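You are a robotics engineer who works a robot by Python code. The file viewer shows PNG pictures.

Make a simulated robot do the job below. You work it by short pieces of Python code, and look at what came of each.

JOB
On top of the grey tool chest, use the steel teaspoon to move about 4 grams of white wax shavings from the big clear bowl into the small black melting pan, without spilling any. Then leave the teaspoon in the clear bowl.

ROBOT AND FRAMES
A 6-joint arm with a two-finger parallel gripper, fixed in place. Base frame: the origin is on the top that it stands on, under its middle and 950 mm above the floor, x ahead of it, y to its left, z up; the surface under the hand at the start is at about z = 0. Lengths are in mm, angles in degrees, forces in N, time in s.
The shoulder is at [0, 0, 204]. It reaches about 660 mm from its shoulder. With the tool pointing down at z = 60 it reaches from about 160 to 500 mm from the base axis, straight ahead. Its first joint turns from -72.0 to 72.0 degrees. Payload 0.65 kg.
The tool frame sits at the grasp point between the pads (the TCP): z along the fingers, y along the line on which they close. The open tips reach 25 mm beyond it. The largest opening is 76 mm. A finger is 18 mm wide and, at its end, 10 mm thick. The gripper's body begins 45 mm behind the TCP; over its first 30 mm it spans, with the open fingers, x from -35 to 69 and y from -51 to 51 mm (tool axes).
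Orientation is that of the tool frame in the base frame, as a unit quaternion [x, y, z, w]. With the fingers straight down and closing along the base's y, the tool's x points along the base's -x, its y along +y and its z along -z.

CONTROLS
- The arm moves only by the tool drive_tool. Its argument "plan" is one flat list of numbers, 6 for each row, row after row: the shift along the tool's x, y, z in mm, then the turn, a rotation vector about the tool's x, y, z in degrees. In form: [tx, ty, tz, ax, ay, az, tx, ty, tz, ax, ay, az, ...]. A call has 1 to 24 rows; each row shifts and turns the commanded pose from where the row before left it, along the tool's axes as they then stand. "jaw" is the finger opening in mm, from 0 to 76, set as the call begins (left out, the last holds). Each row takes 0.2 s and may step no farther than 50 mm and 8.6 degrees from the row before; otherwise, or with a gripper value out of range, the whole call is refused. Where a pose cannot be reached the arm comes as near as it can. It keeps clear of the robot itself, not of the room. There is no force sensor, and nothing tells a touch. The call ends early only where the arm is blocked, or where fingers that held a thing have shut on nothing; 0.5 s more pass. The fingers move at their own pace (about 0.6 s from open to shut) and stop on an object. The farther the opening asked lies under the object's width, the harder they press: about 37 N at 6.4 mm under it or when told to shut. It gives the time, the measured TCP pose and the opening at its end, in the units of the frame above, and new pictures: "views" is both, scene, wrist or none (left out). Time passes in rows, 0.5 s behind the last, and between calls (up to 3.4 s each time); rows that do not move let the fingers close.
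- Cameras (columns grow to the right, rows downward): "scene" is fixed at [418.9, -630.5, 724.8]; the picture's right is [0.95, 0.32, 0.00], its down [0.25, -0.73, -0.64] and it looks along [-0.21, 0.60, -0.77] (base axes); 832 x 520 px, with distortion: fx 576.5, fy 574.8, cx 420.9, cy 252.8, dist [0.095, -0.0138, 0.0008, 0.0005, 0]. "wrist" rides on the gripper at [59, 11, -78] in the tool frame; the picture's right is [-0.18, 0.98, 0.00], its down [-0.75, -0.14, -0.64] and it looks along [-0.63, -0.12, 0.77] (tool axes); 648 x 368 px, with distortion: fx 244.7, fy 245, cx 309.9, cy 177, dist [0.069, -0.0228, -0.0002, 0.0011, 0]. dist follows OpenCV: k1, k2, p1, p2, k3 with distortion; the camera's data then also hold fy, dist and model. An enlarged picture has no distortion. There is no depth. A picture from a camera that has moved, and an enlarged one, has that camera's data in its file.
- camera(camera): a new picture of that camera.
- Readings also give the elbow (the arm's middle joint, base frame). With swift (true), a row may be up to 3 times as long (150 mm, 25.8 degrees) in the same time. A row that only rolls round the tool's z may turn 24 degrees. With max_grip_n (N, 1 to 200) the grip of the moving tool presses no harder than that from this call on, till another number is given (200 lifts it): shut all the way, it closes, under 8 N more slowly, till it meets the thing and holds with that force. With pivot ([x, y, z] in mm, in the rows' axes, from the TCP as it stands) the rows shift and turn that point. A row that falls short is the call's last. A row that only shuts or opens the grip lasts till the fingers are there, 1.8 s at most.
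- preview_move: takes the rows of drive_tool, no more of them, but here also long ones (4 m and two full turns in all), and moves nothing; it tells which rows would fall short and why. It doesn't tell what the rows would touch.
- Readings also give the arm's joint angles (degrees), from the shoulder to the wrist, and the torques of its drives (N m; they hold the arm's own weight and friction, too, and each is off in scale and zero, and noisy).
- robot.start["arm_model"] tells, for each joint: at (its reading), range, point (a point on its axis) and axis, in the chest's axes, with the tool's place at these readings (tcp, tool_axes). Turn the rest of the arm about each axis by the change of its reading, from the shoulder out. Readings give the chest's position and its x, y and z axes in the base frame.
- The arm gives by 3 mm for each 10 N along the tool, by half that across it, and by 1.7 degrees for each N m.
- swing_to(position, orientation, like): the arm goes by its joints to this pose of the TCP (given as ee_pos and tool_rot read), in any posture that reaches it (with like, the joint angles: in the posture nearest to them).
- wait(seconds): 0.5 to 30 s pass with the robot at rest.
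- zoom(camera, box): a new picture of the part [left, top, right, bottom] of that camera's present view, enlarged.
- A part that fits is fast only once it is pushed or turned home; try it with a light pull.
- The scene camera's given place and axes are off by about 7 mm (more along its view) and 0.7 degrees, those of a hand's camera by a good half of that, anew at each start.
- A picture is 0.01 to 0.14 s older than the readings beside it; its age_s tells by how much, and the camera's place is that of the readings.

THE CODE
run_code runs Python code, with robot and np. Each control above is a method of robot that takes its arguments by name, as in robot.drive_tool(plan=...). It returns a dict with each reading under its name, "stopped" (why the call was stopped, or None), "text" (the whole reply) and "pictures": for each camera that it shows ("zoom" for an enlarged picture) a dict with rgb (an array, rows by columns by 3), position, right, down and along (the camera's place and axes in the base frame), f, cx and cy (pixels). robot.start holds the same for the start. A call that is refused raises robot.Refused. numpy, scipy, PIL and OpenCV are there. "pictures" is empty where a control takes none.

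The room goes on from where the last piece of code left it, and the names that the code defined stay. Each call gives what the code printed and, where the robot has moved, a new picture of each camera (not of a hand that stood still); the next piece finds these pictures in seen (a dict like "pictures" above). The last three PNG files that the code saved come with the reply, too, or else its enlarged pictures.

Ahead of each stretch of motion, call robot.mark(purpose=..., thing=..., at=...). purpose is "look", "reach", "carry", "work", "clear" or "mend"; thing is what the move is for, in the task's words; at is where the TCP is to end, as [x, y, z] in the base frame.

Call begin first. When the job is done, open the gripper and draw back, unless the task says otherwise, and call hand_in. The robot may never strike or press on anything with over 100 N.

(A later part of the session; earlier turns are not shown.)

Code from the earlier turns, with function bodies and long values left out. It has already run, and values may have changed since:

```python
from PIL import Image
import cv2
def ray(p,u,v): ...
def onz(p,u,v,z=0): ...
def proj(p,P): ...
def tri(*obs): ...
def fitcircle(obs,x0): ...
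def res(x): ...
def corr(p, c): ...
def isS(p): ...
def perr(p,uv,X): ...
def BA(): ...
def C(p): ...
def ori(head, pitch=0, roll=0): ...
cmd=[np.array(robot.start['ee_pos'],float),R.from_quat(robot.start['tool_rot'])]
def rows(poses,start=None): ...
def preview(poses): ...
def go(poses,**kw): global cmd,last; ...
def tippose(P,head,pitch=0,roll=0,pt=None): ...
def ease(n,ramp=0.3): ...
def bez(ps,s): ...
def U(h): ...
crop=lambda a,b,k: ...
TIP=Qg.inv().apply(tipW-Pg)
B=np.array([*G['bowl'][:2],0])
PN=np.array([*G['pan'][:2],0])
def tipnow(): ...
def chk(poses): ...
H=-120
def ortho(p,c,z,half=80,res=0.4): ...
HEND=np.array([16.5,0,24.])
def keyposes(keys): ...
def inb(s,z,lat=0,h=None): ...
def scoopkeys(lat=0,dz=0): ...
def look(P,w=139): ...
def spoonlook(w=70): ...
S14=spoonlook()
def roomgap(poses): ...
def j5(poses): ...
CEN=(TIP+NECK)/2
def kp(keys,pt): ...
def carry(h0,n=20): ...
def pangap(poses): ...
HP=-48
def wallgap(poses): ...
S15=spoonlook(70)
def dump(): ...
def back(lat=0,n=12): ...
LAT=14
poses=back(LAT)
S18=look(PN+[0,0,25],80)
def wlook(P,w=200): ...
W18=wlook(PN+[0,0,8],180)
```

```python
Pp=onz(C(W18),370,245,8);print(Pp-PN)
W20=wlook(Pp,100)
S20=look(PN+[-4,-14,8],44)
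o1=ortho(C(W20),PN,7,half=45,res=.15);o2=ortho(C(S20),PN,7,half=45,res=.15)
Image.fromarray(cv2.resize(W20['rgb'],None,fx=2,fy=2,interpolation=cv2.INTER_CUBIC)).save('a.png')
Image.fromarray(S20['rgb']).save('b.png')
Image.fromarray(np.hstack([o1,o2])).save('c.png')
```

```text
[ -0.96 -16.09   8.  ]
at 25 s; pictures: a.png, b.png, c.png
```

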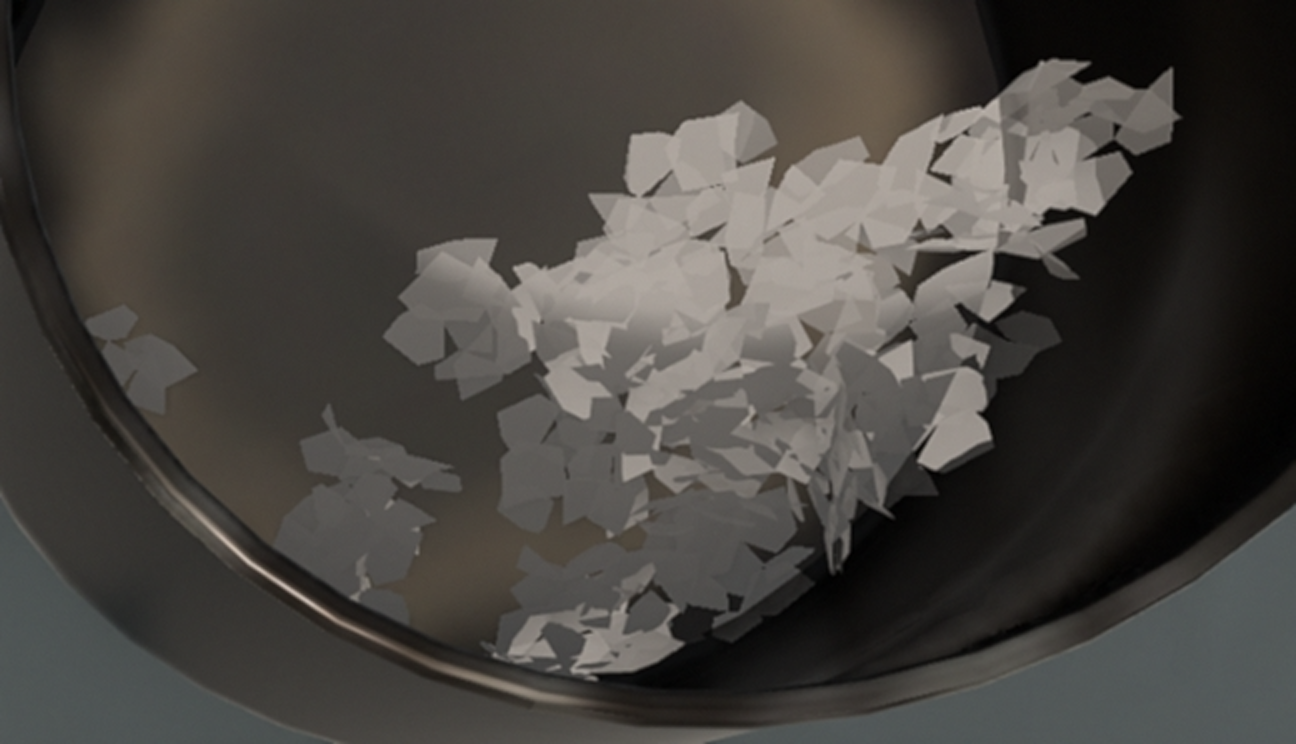

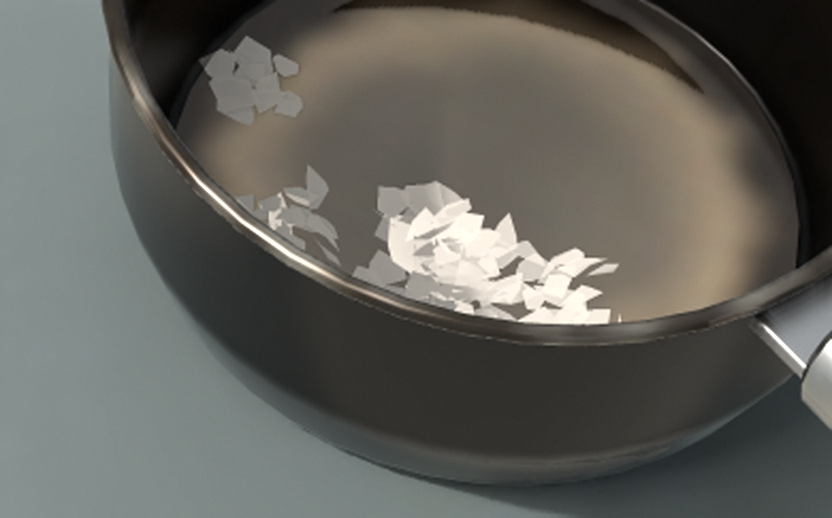

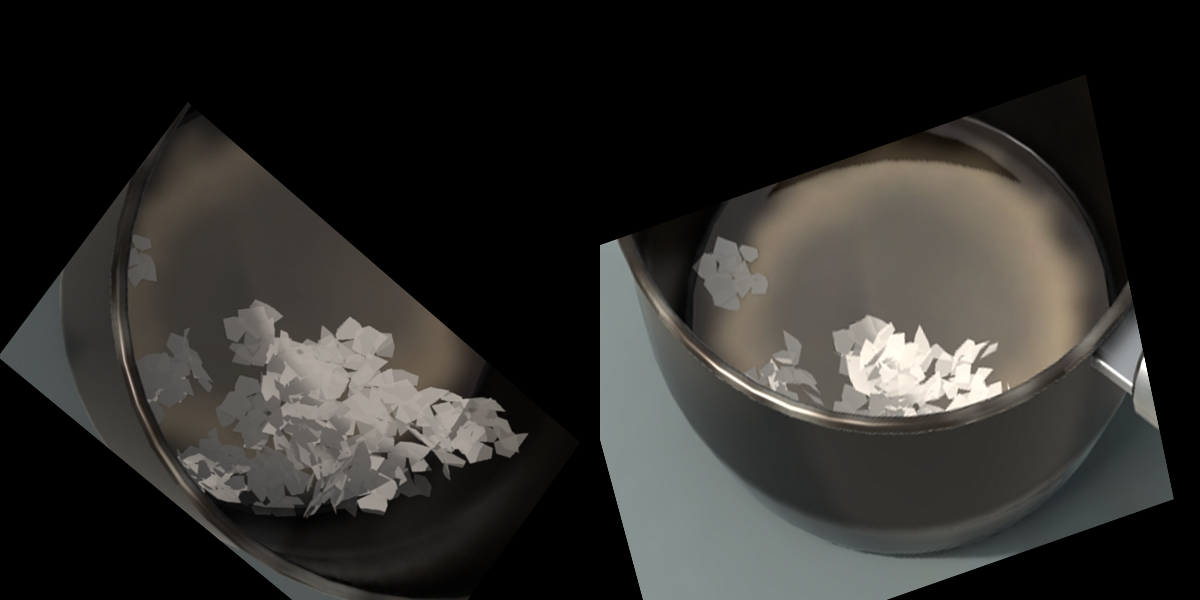

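```python
pose14=keyposes(scoopkeys())[-1];pose15=tippose(PN+[-2,-2,52],HP,2,pt=CEN)
S14b=look(pose14[0]+pose14[1].apply(CEN),70)
print(S14b['cx'],S14['cx'],S14b['cy'],S14['cy'])
df=np.abs(cv2.GaussianBlur(S14['rgb'].astype(float),(0,0),1)-cv2.GaussianBlur(S14b['rgb'].astype(float),(0,0),1)).max(2)
Image.fromarray(np.vstack([S14['rgb'],np.repeat(np.clip(df*8,0,255).astype(np.uint8)[...,None],3,2)])).save('a.png')
def sortho(p,pose,h,half=26,res=.13,off=(0,0)):
    g=np.arange(-half,half,res);X,Y=np.meshgrid(g,g)
    P=pose[0]+pose[1].apply(np.stack([CEN[0]+X.ravel(),CEN[1]+Y.ravel(),np.full(X.size,CEN[2]-h)],1))
    uv=(proj(C(p),P)+off).astype(np.float32).reshape(*X.shape,2)
    return cv2.remap(p['rgb'],uv[...,0],uv[...,1],cv2.INTER_LINEAR)
Image.fromarray(np.vstack([np.hstack([sortho(p,ps,h) for h in (0,4,8)]) for p,ps in ((S14,pose14),(S15,pose15))])).save('b.png')
fs=[(215,265),(260,215),(330,193),(400,192),(480,212),(545,250),(590,305),(608,365)]
fw=[(200,130),(240,85),(300,59),(350,56),(400,72),(440,108),(463,150)]
print(fitcircle([(C(S18),fs),(C(W18),fw)],[393,-60,4,30]))
rs=[(147,190),(200,80),(300,18),(410,5),(560,36),(670,125),(715,250),(680,365),(450,449),(230,360)]
rw_=[(179,130),(195,55),(195,215),(260,300),(380,341),(500,305),(590,225),(629,110),(605,15)]
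print(fitcircle([(C(S18),rs),(C(W18),rw_)],[393,-60,35,41]))
for a,b in [((303,104),(166,412)),((299,68),(196,370)),((303,104),(196,370)),((299,68),(137,320)),((309,166),(329,404)),((436,181),(496,239)),((377,188),(384,337)),((339,260),(461,487))]:
    X,e=tri((C(S20),*a),(C(W20),b[0]/2,b[1]/2));print(X-PN,e)
```

```text
1056.9 1056.9 250.8 250.8
(array([393.29, -60.35,   3.68,  31.88]), array([-0.6,  0.7,  0.1, -0.3, -0.3, -0. , -0.1, -0.1, -0. ,  0.3, -0. ,  0.1,  0. , -0.2,  0.3]))
(array([394.1 , -59.74,  35.88,  41.83]), array([ 0.6,  0.1,  0.4, -0.1,  0.6, -0.2, -0.6,  0.7,  0.5,  0. , -0.3,  0. , -0.6, -0.3,  0.3, -0.7, -0.1,  0.2, -0.4]))
[-21.54   3.15   4.5 ] [2.1, 2.1]
[-22.04   3.41  10.37] [1.3, 1.3]
[-20.43   3.27   5.81] [0.7, 0.7]
[-21.65   8.02   5.74] [0.3, 0.3]
[-17.11  -4.45   7.23] [0.4, 0.4]
[-4.33 -2.93  8.73] [0.7, 0.7]
[-10.36  -3.01   4.57] [0.1, 0.1]
[-12.1  -13.6    4.75] [0.3, 0.3]
at 25 s; pictures: a.png, b.png
```

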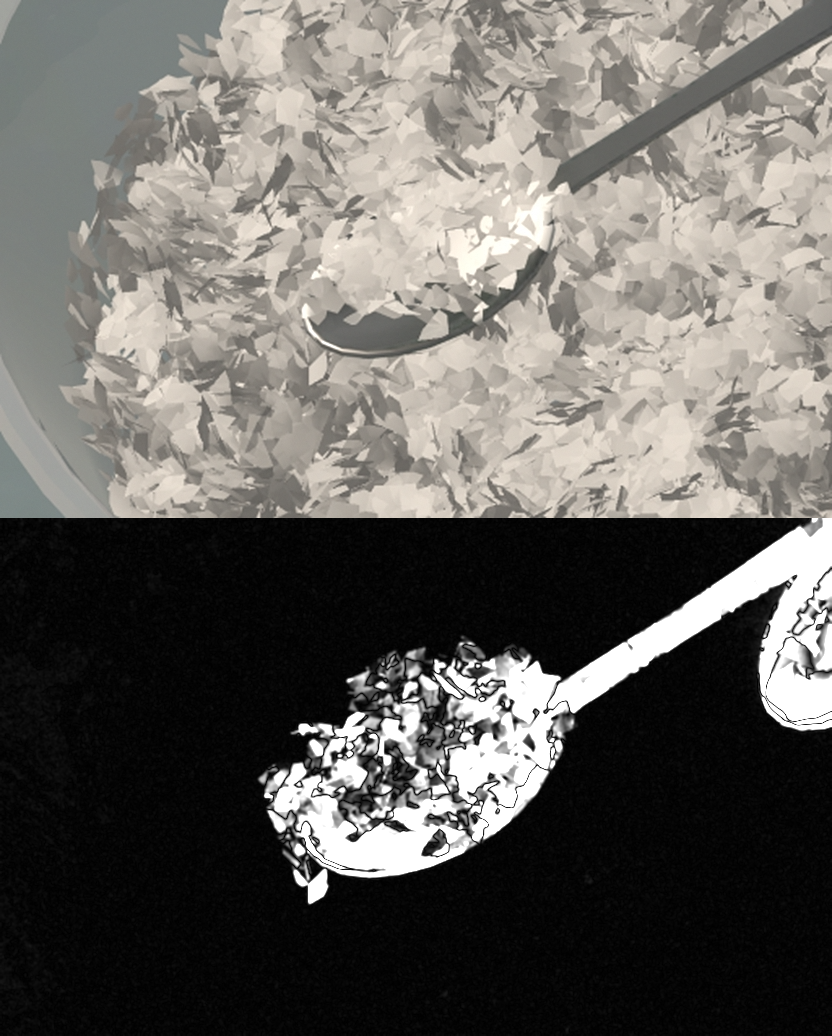

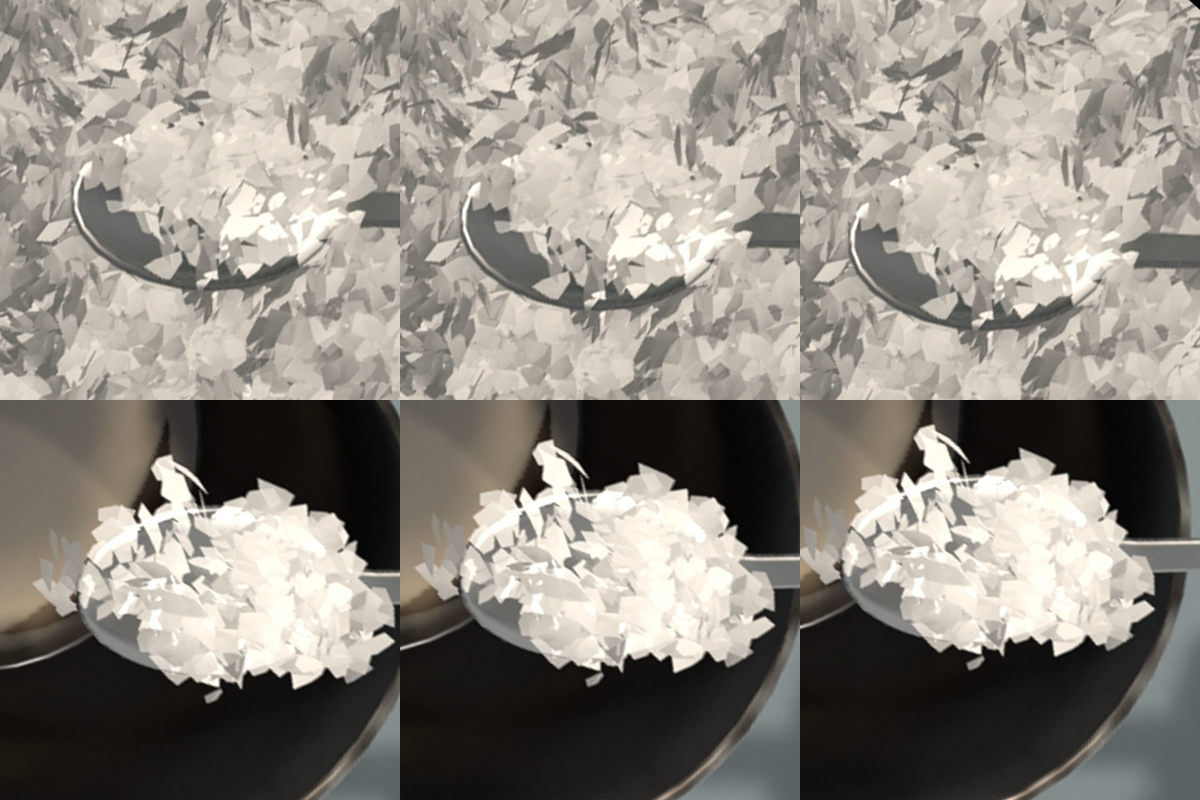

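```python
def enh(img,k=3,clip=4):
    g=cv2.cvtColor(img.astype(np.uint8),cv2.COLOR_RGB2GRAY) if img.dtype==np.uint8 else img.mean(2)
    g=cv2.resize(g.astype(np.float32),None,fx=k,fy=k,interpolation=cv2.INTER_CUBIC)
    l=np.log(np.maximum(g,1)+10);d=l-cv2.GaussianBlur(l,(0,0),5*k)
    return np.clip(g*0.9+20+np.tanh(d*9)*70,0,255).astype(np.uint8)
av=np.mean([wlook(Pp,100)['rgb'].astype(float) for i in range(6)],0)
Image.fromarray(enh(av[20:350,130:600])).save('a.png')
av2=np.mean([look(PN+[-4,-14,8],44)['rgb'].astype(float) for i in range(4)],0)
Image.fromarray(enh(av2[20:340,180:650]*.7)).save('b.png')
Image.fromarray(enh(S15['rgb'][90:410,250:540].astype(float)*.7)).save('c.png')
print('mm/px',np.linalg.norm(W20['position']-Pp)/W20['f'],np.linalg.norm(S20['position']-Pp)/S20['f'])
```

```text
mm/px 0.15972926491306275 0.10039713334635857
at 25 s; pictures: a.png, b.png, c.png
```

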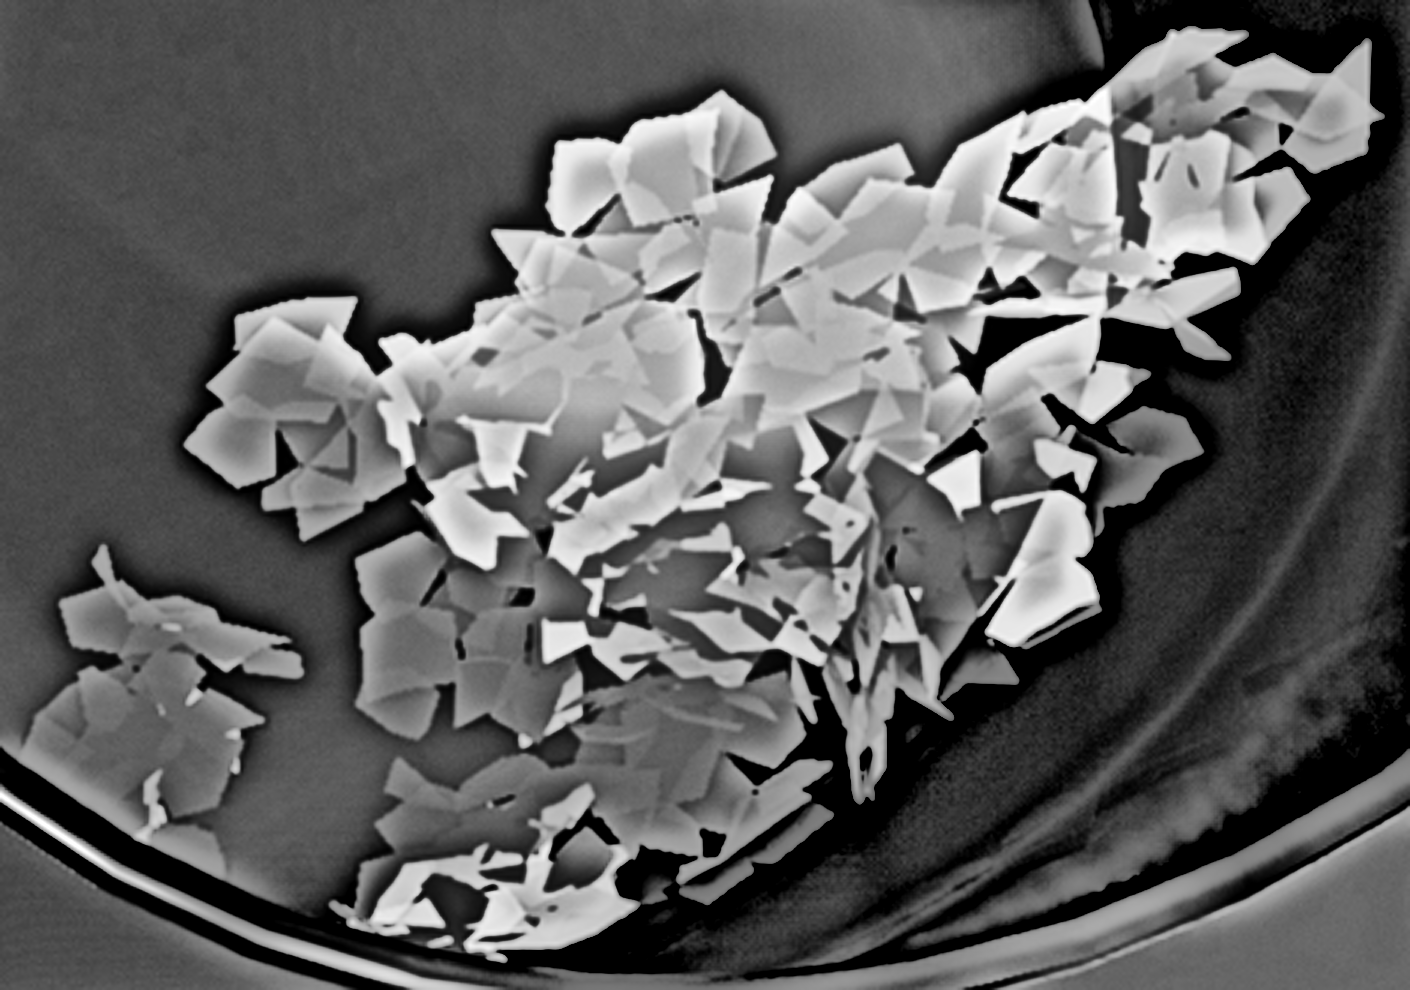

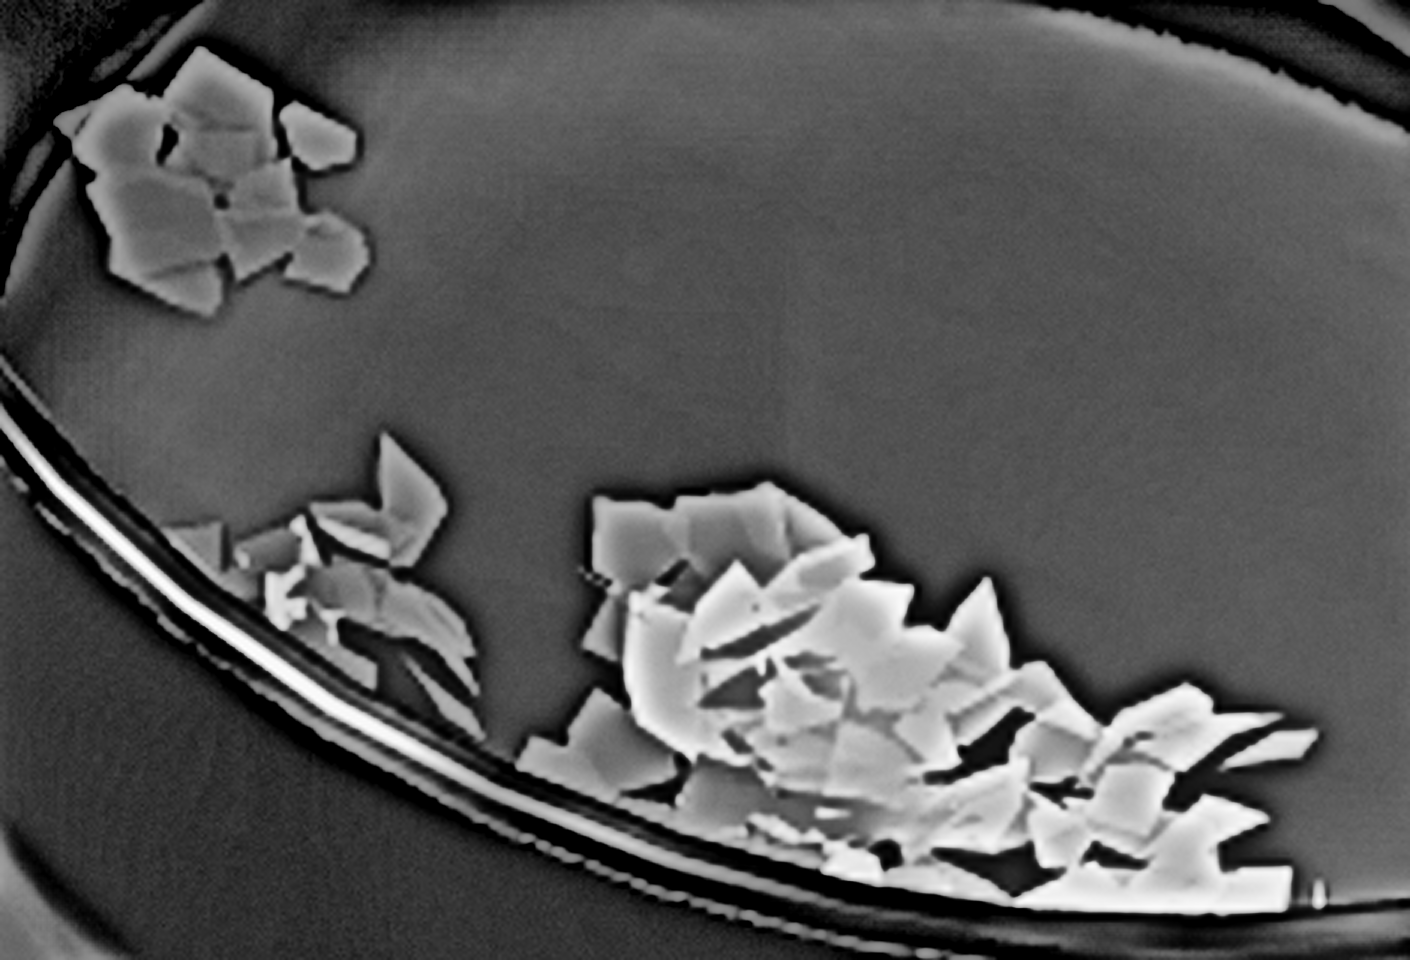

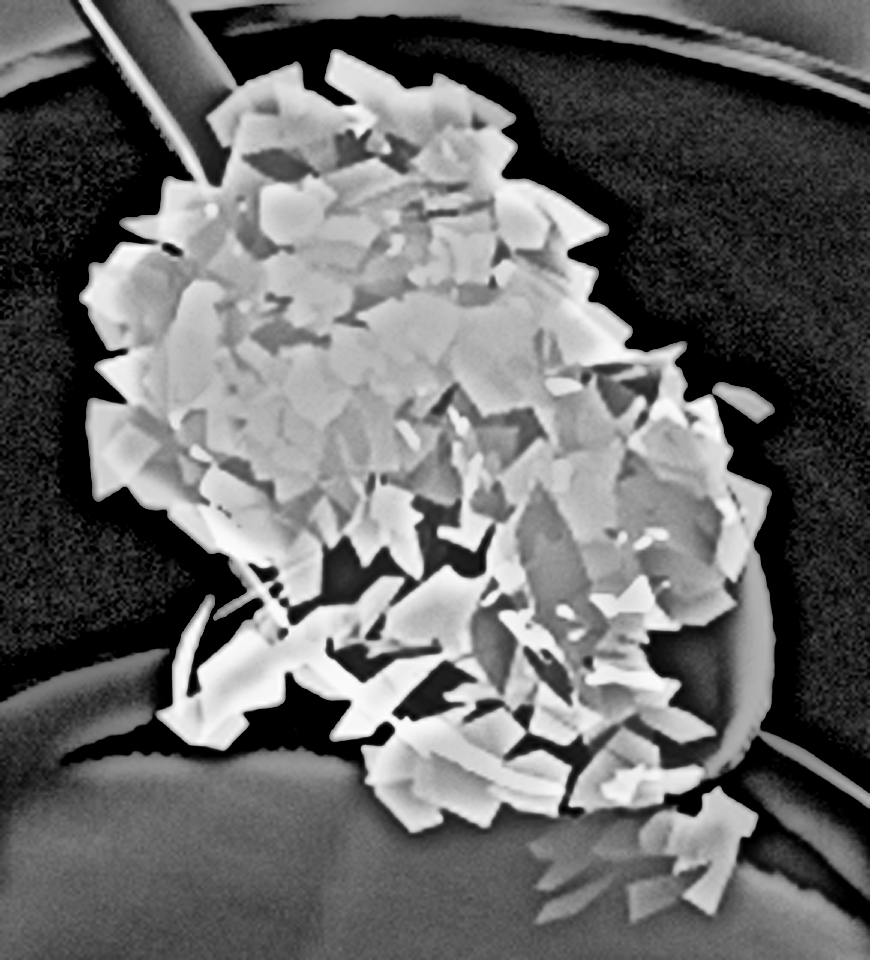

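```python
B=B+[0.4,0.9,0]
def scoopkeys(lat=0,dz=0):
    return [[i,*inb(s,z+(dz if z<30 else 0),lat*f),H,pt] for i,s,z,pt,f in
      [(0,-12,55,38,1),(3,-3,36,38,1),(6,13,22,35,1),(9,30,17,29,1),(12,46,20,20,1),(15,55,30,10,1),(18,57,46,3,.9),(21,55,63,2,.8),(22,54,66,2,.8)]]
poses=keyposes(scoopkeys(LAT));chk(poses);print(wallgap(poses))
assert min(wallgap(poses))>=4
robot.mark(purpose='work',thing='scoop white wax shavings with the teaspoon',at=[float(v) for v in poses[-1][0]])
go(poses)
S21=robot.zoom(camera='scene',box=[315,190,455,310])['pictures']['zoom']
S22=spoonlook();pose22=tuple(cmd)
```

```text
22 max 7.7 3.5 every row is in reach
[31, 27, 25, 22, 17, 13, 12, 12, 7, 6, 6, 6, 6, 6, 6, 6, 6, 7, 9, 11, 12, 12]
t 29.9 stopped None pos [238.4, -89.8, 88.1] err [ 0.63 -0.68 -0.03] [-0.16 -0.11 -0.  ] open 6.8 q [21.9, 5.4, 0.0, 138.0, 1.8, 89.6, 98.1] tq [-0.15, -3.97, 0.24, -3.18, 0.13, -0.06, 0.03]
pred tip,neck [302.11 336.69 527.24 196.51]
at 30 s; pictures: scene, wrist, 094_zoom.png, 095_zoom.png
```

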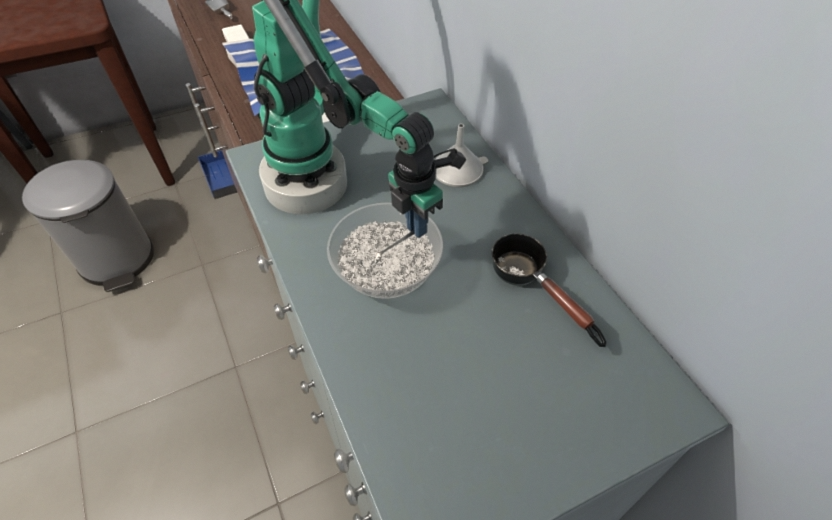

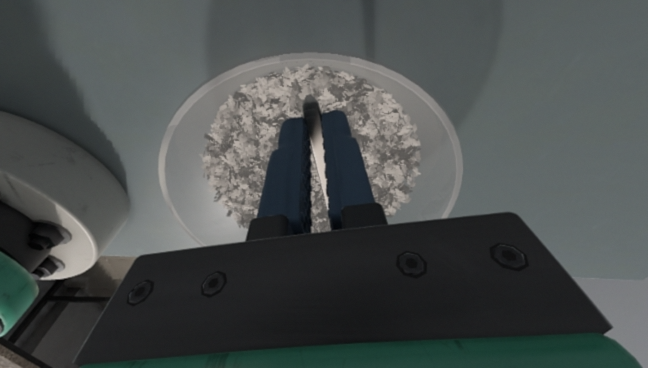

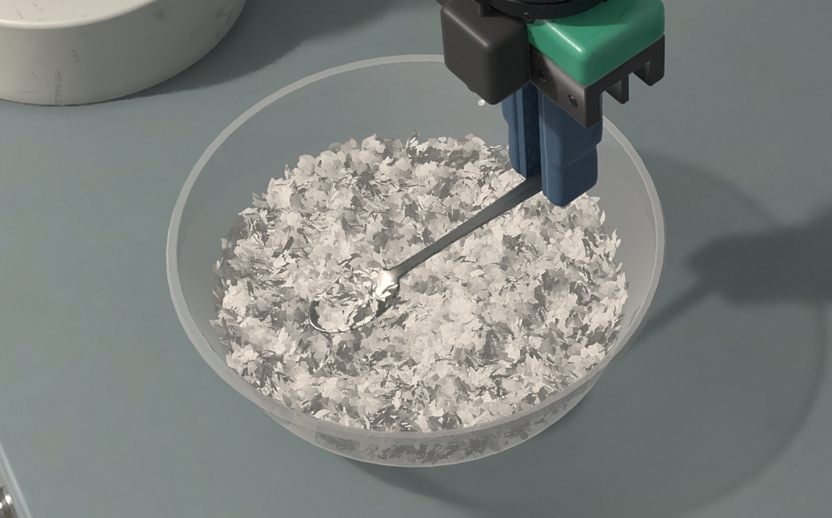

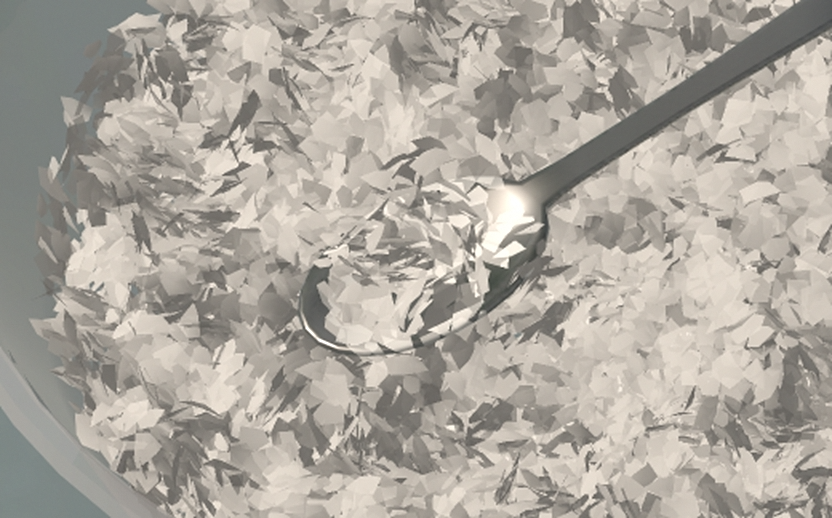

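```python
poses=carry(H);chk(poses)
assert min(roomgap(poses))>30 and min(wallgap(poses))>5 and min(pangap(poses))>8
robot.mark(purpose='carry',thing='spoonful of wax shavings to the small black melting pan',at=[float(v) for v in poses[-1][0]])
go(poses)
S23=spoonlook(70)
S22b=look(pose22[0]+pose22[1].apply(CEN),70)
def dimg(a,b):
    df=np.abs(cv2.GaussianBlur(a['rgb'].astype(float),(0,0),1)-cv2.GaussianBlur(b['rgb'].astype(float),(0,0),1)).max(2);return np.clip(df*8,0,255).astype(np.uint8)
Image.fromarray(dimg(S22,S22b)).save('a.png');Image.fromarray(S23['rgb']).save('b.png')
Image.fromarray(enh(S23['rgb'][90:410,250:540].astype(float)*.7)).save('c.png')
```

```text
20 max 12.5 5.1 every row is in reach
t 34.6 stopped None pos [331.8, 1.7, 74.6] err [-0.11 -2.08  0.18] [ 0.27  0.01 -0.09] open 6.8 q [0.1, 27.8, 0.0, 134.6, 1.3, 91.5, 47.7] tq [0.1, -6.73, 0.22, -3.11, 0.05, -0.02, 0.07]
pred tip,neck [485.24 358.86 354.05 166.57]
at 35 s; pictures: scene, wrist, a.png, b.png, c.png
```

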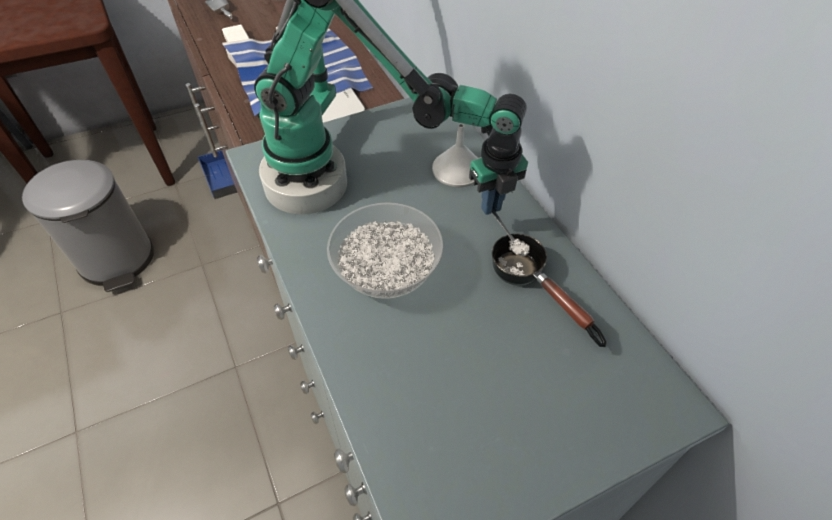

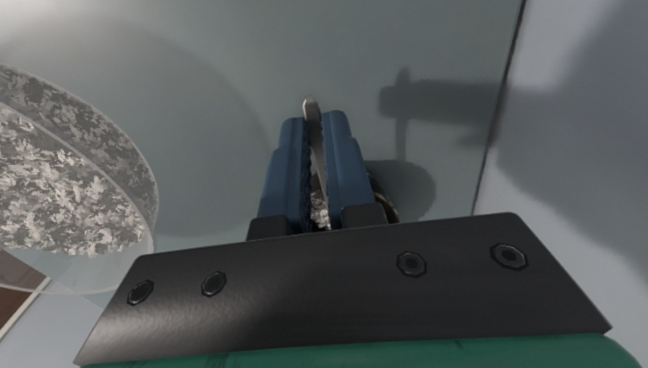

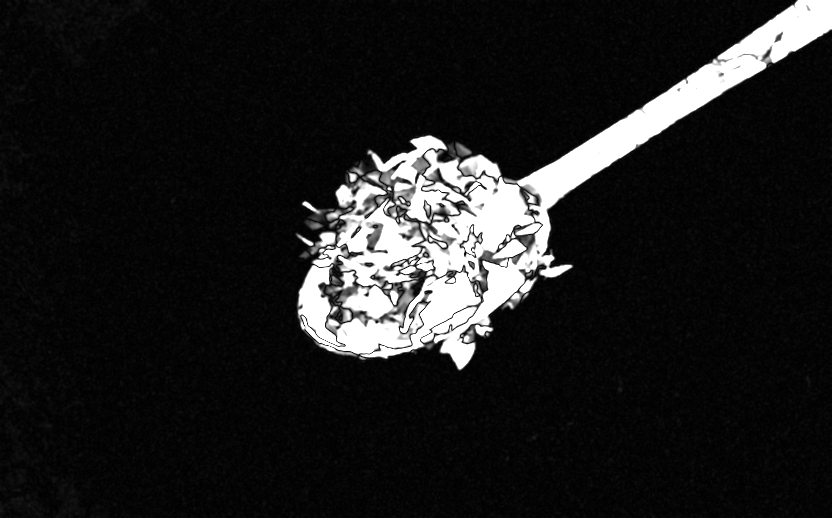

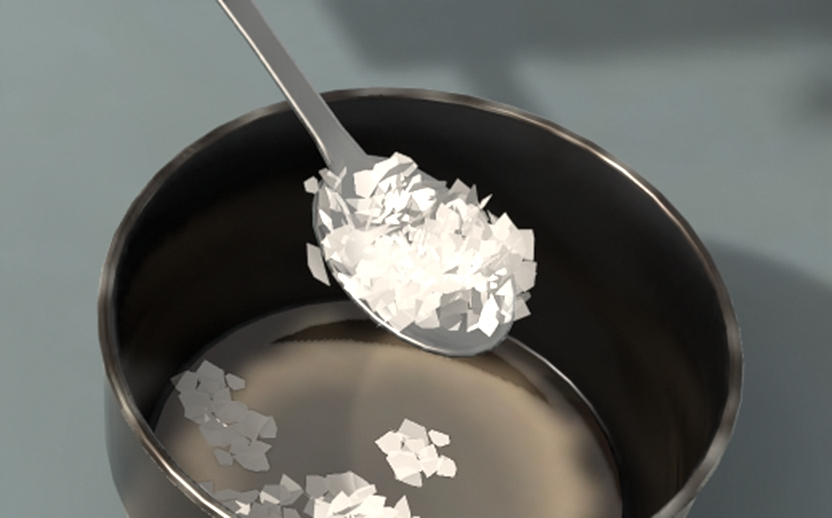

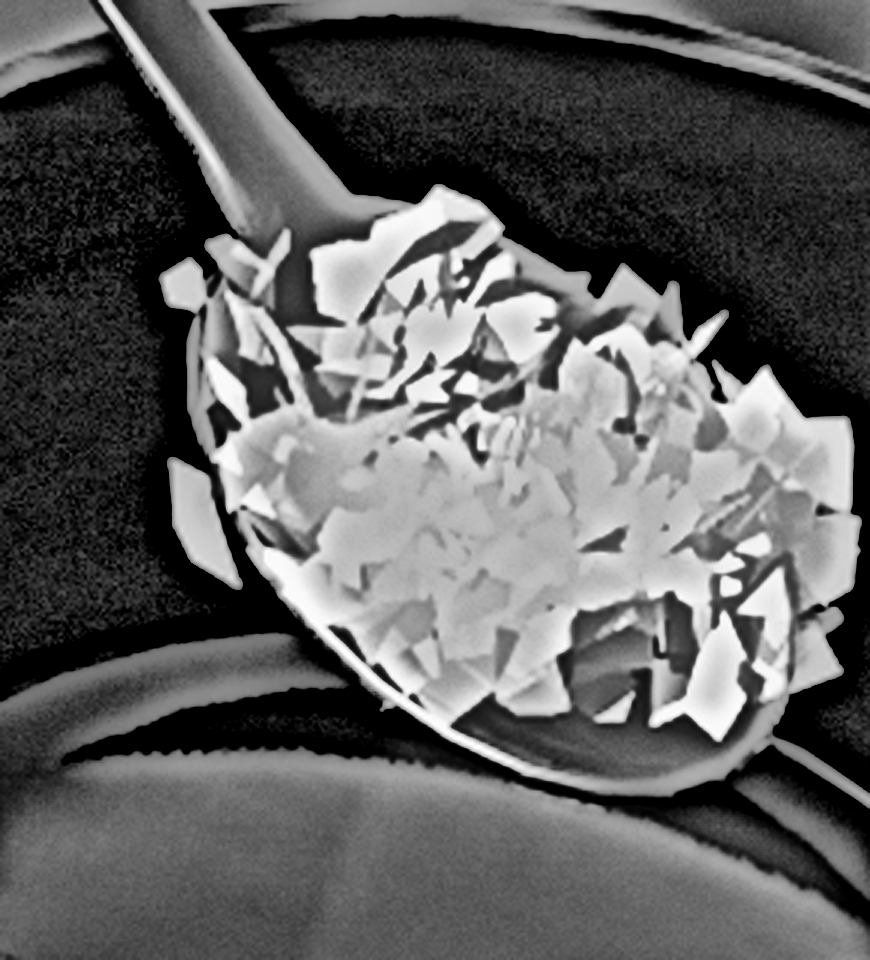

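```python
S24=robot.zoom(camera='scene',box=[410,200,570,300])['pictures']['zoom']
poses=dump();chk(poses)
robot.mark(purpose='work',thing='tip the wax shavings into the small black melting pan',at=[float(v) for v in poses[-1][0]])
go(poses)
S25=look(PN+[0,0,25],80)
```

```text
16 max 9.2 7.9 every row is in reach
t 38.5 stopped None pos [396.5, -51.9, 133.9] err [-0.22 -0.47  1.12] [-0.18 -0.09  0.14] open 6.8 q [31.1, 51.3, 0.0, 140.7, 75.9, 95.7, 88.6] tq [0.34, -7.89, 0.28, -2.88, 0.71, -0.06, -0.04]
at 38 s; pictures: scene, wrist, 102_zoom.png, 105_zoom.png
```

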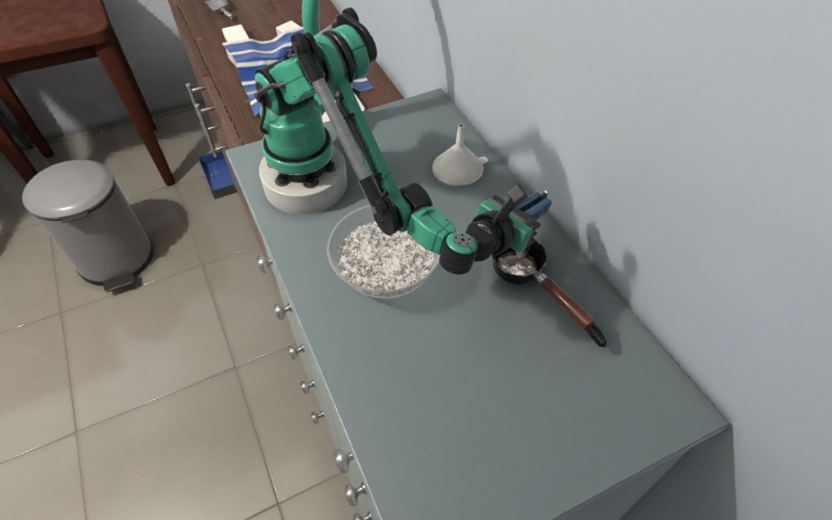

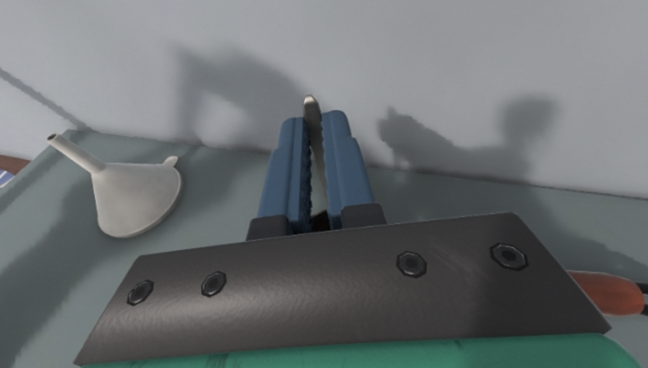

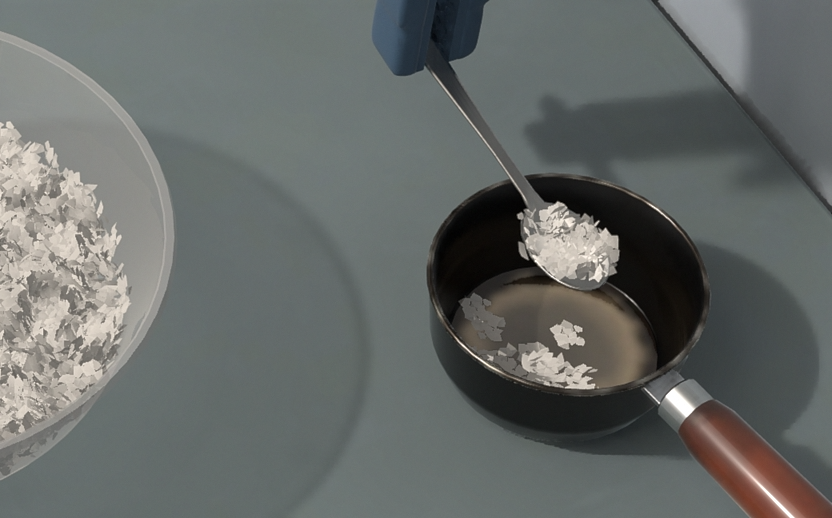

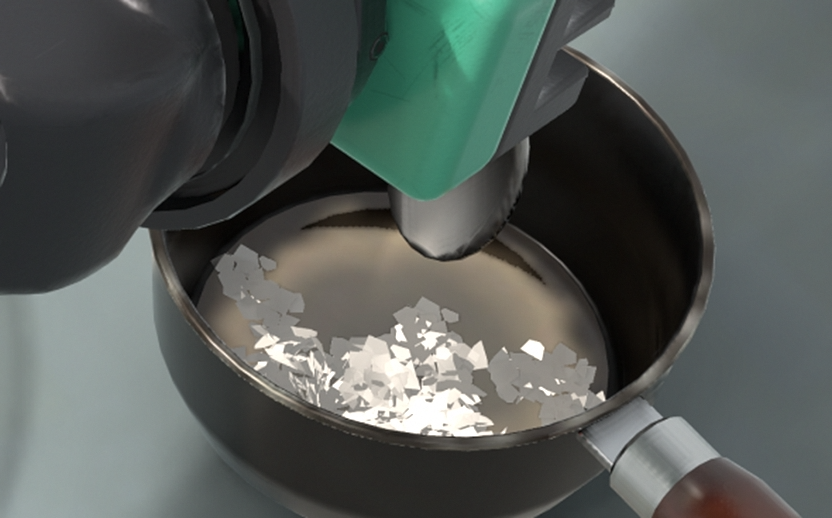

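```python
LAT=-14
poses=back(LAT);chk(poses)
assert min(roomgap(poses))>25 and min(pangap(poses))>8 and min(wallgap(poses))>10
robot.mark(purpose='carry',thing='steel teaspoon back to the big clear bowl',at=[float(v) for v in poses[-1][0]])
go(poses)
S26=look(PN+[0,0,20],70)
W26=wlook(PN+[0,0,8],170)
Image.fromarray(S26['rgb']).save('a.png')
Image.fromarray(cv2.resize(W26['rgb'],None,fx=2,fy=2,interpolation=cv2.INTER_CUBIC)).save('b.png')
Image.fromarray(np.hstack([ortho(C(W26),PN,7,half=45,res=.15),ortho(C(S26),PN,7,half=45,res=.15)])).save('c.png')
```

```text
12 max 26.7 4.9 every row is in reach
t 41.2 stopped None pos [230.6, -48.2, 136.0] err [-1.68  0.03  0.53] [ 0.06 -0.04 -0.43] open 6.8 q [37.0, -5.8, 0.0, 132.9, 37.6, 94.3, 84.2] tq [-0.46, -2.4, 0.23, -3.48, 0.44, 0.06, 0.04]
at 41 s; pictures: scene, wrist, a.png, b.png, c.png
```

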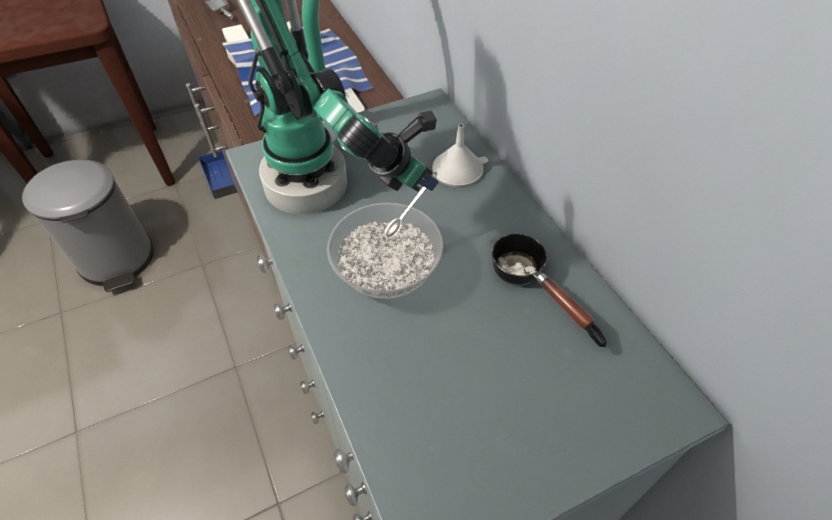

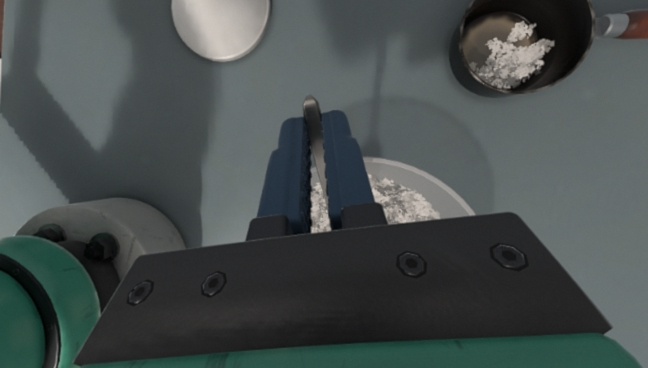

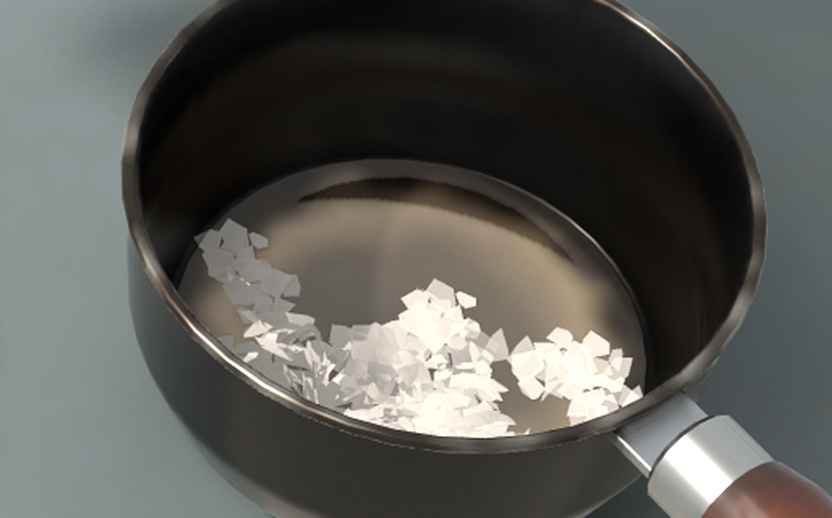

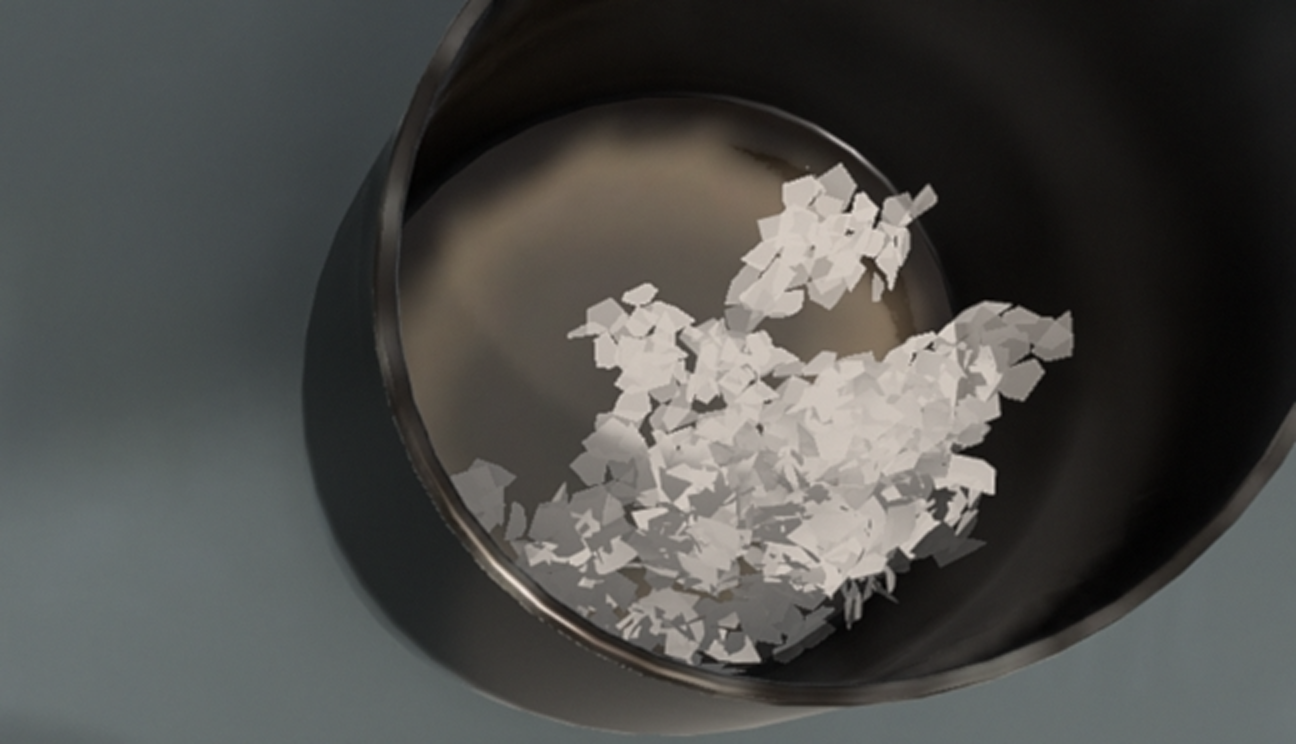

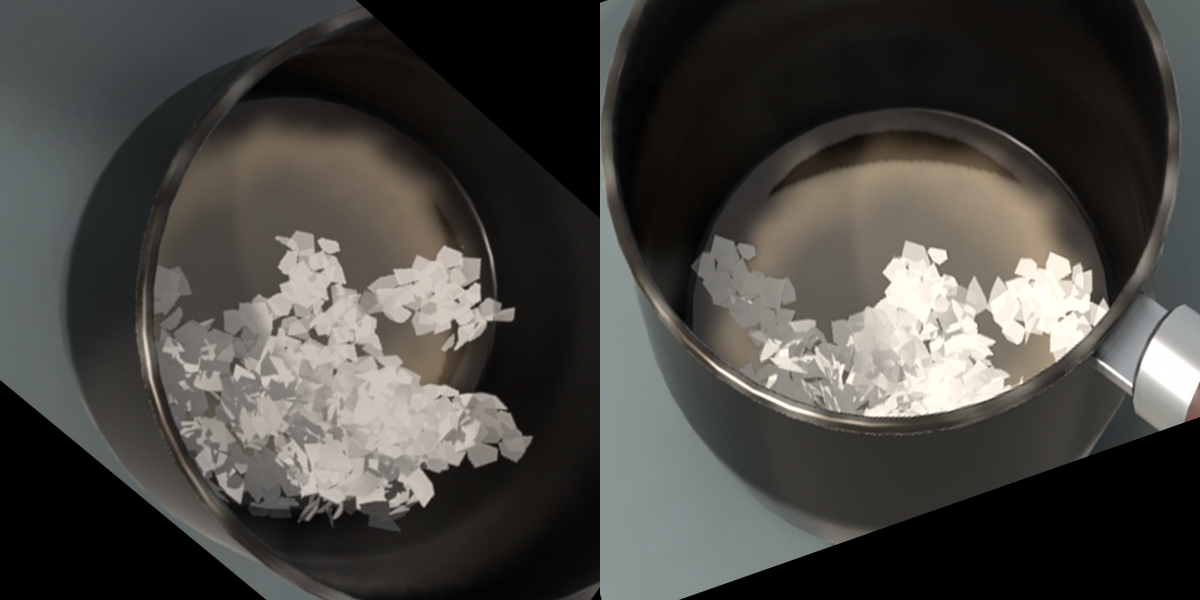

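```python
def avg(fn,n=5):
    ps=[fn() for i in range(n)];p=dict(ps[0]);p['rgb']=np.mean([q['rgb'].astype(np.float32) for q in ps],0);return p
Wa=avg(lambda:wlook(PN+[0,-10,8],130));Sa=avg(lambda:look(PN+[0,-8,8],48))
def feat(im):
    g=np.log(im.mean(2)+10);g=cv2.GaussianBlur(g,(0,0),1.0)
    m=np.hypot(cv2.Sobel(g,cv2.CV_32F,1,0),cv2.Sobel(g,cv2.CV_32F,0,1));m=np.tanh(m/0.12)
    return m-cv2.GaussianBlur(m,(0,0),6)
zs=np.arange(2,20,.25);sc_=[]
for z in zs:
    a=feat(ortho(C(Wa),PN,z,half=40,res=.16));b=feat(ortho(C(Sa),PN,z,half=40,res=.16))
    gb=lambda x: cv2.GaussianBlur(x,(0,0),12)
    sc_.append(gb(a*b)/np.sqrt(gb(a*a)*gb(b*b)+1e-6))
sc_=np.array(sc_);Z=zs[sc_.argmax(0)];Q=sc_.max(0)
for y in range(12,-21,-3):
    print('%4d'%y,' '.join(('%4.1f'%Z[int((40-y)/.16),int((40+x)/.16)] if Q[int((40-y)/.16),int((40+x)/.16)]>.3 else '   .') for x in range(-21,31,3)))
Image.fromarray(enh(Wa['rgb'][20:368,130:560])).save('a.png');Image.fromarray(enh(Sa['rgb'][60:400,170:780]*.7,2)).save('b.png')
Image.fromarray(np.vstack([np.hstack([enh(ortho(C(p),PN+[0,-8,0],z,half=22,res=.1)*k,1) for z in (6,10,14)]) for p,k in ((Wa,.9),(Sa,.7))])).save('c.png')
```

```text
12    .    .    .  3.5  3.2  3.2  3.5  5.0  5.0  5.2  5.5    .    .  3.2  3.0    .    .    .
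   9 16.8    .    .  3.2  3.2  3.2    .  5.2  5.0  5.2  5.5    .    .    .  5.5  5.5    .    .
   6    .  5.2  5.2    .  3.2  3.0  5.8  5.8  5.5  5.5    .    .    .    .    .  5.2  4.8    .
   3    .  6.0  6.0  5.8  5.0    .  6.0  6.0    .    .    .  3.5    .    .    .  5.0    .    .
   0    .    .    .  5.2  5.2  5.0  6.0  6.0  5.8    .    .  3.5  3.8  4.0    .    .    .    .
  -3    .    .    .  5.2  5.2    .    .    .    .    .    .  3.8  3.8  3.8    .    .    .    .
  -6    .    .    .    .  5.2    .    .    .    .    .    .    .    .  3.5    .    .    .    .
  -9    .    .    .    .    .    .    .    .    .    .    .    .    .    .    .    .    .    .
 -12    .    .    .    .    .    .    .    .    .    .    .    .    .    .    .    .    .    .
 -15    .    .    .    .    .    .    .    .    .    .    .    .    .    .    .    .    .    .
 -18    .    .    .  6.0    .    .    .    .    .    .    .    .    .    .    .    .    .    .
at 41 s; pictures: a.png, b.png, c.png
```

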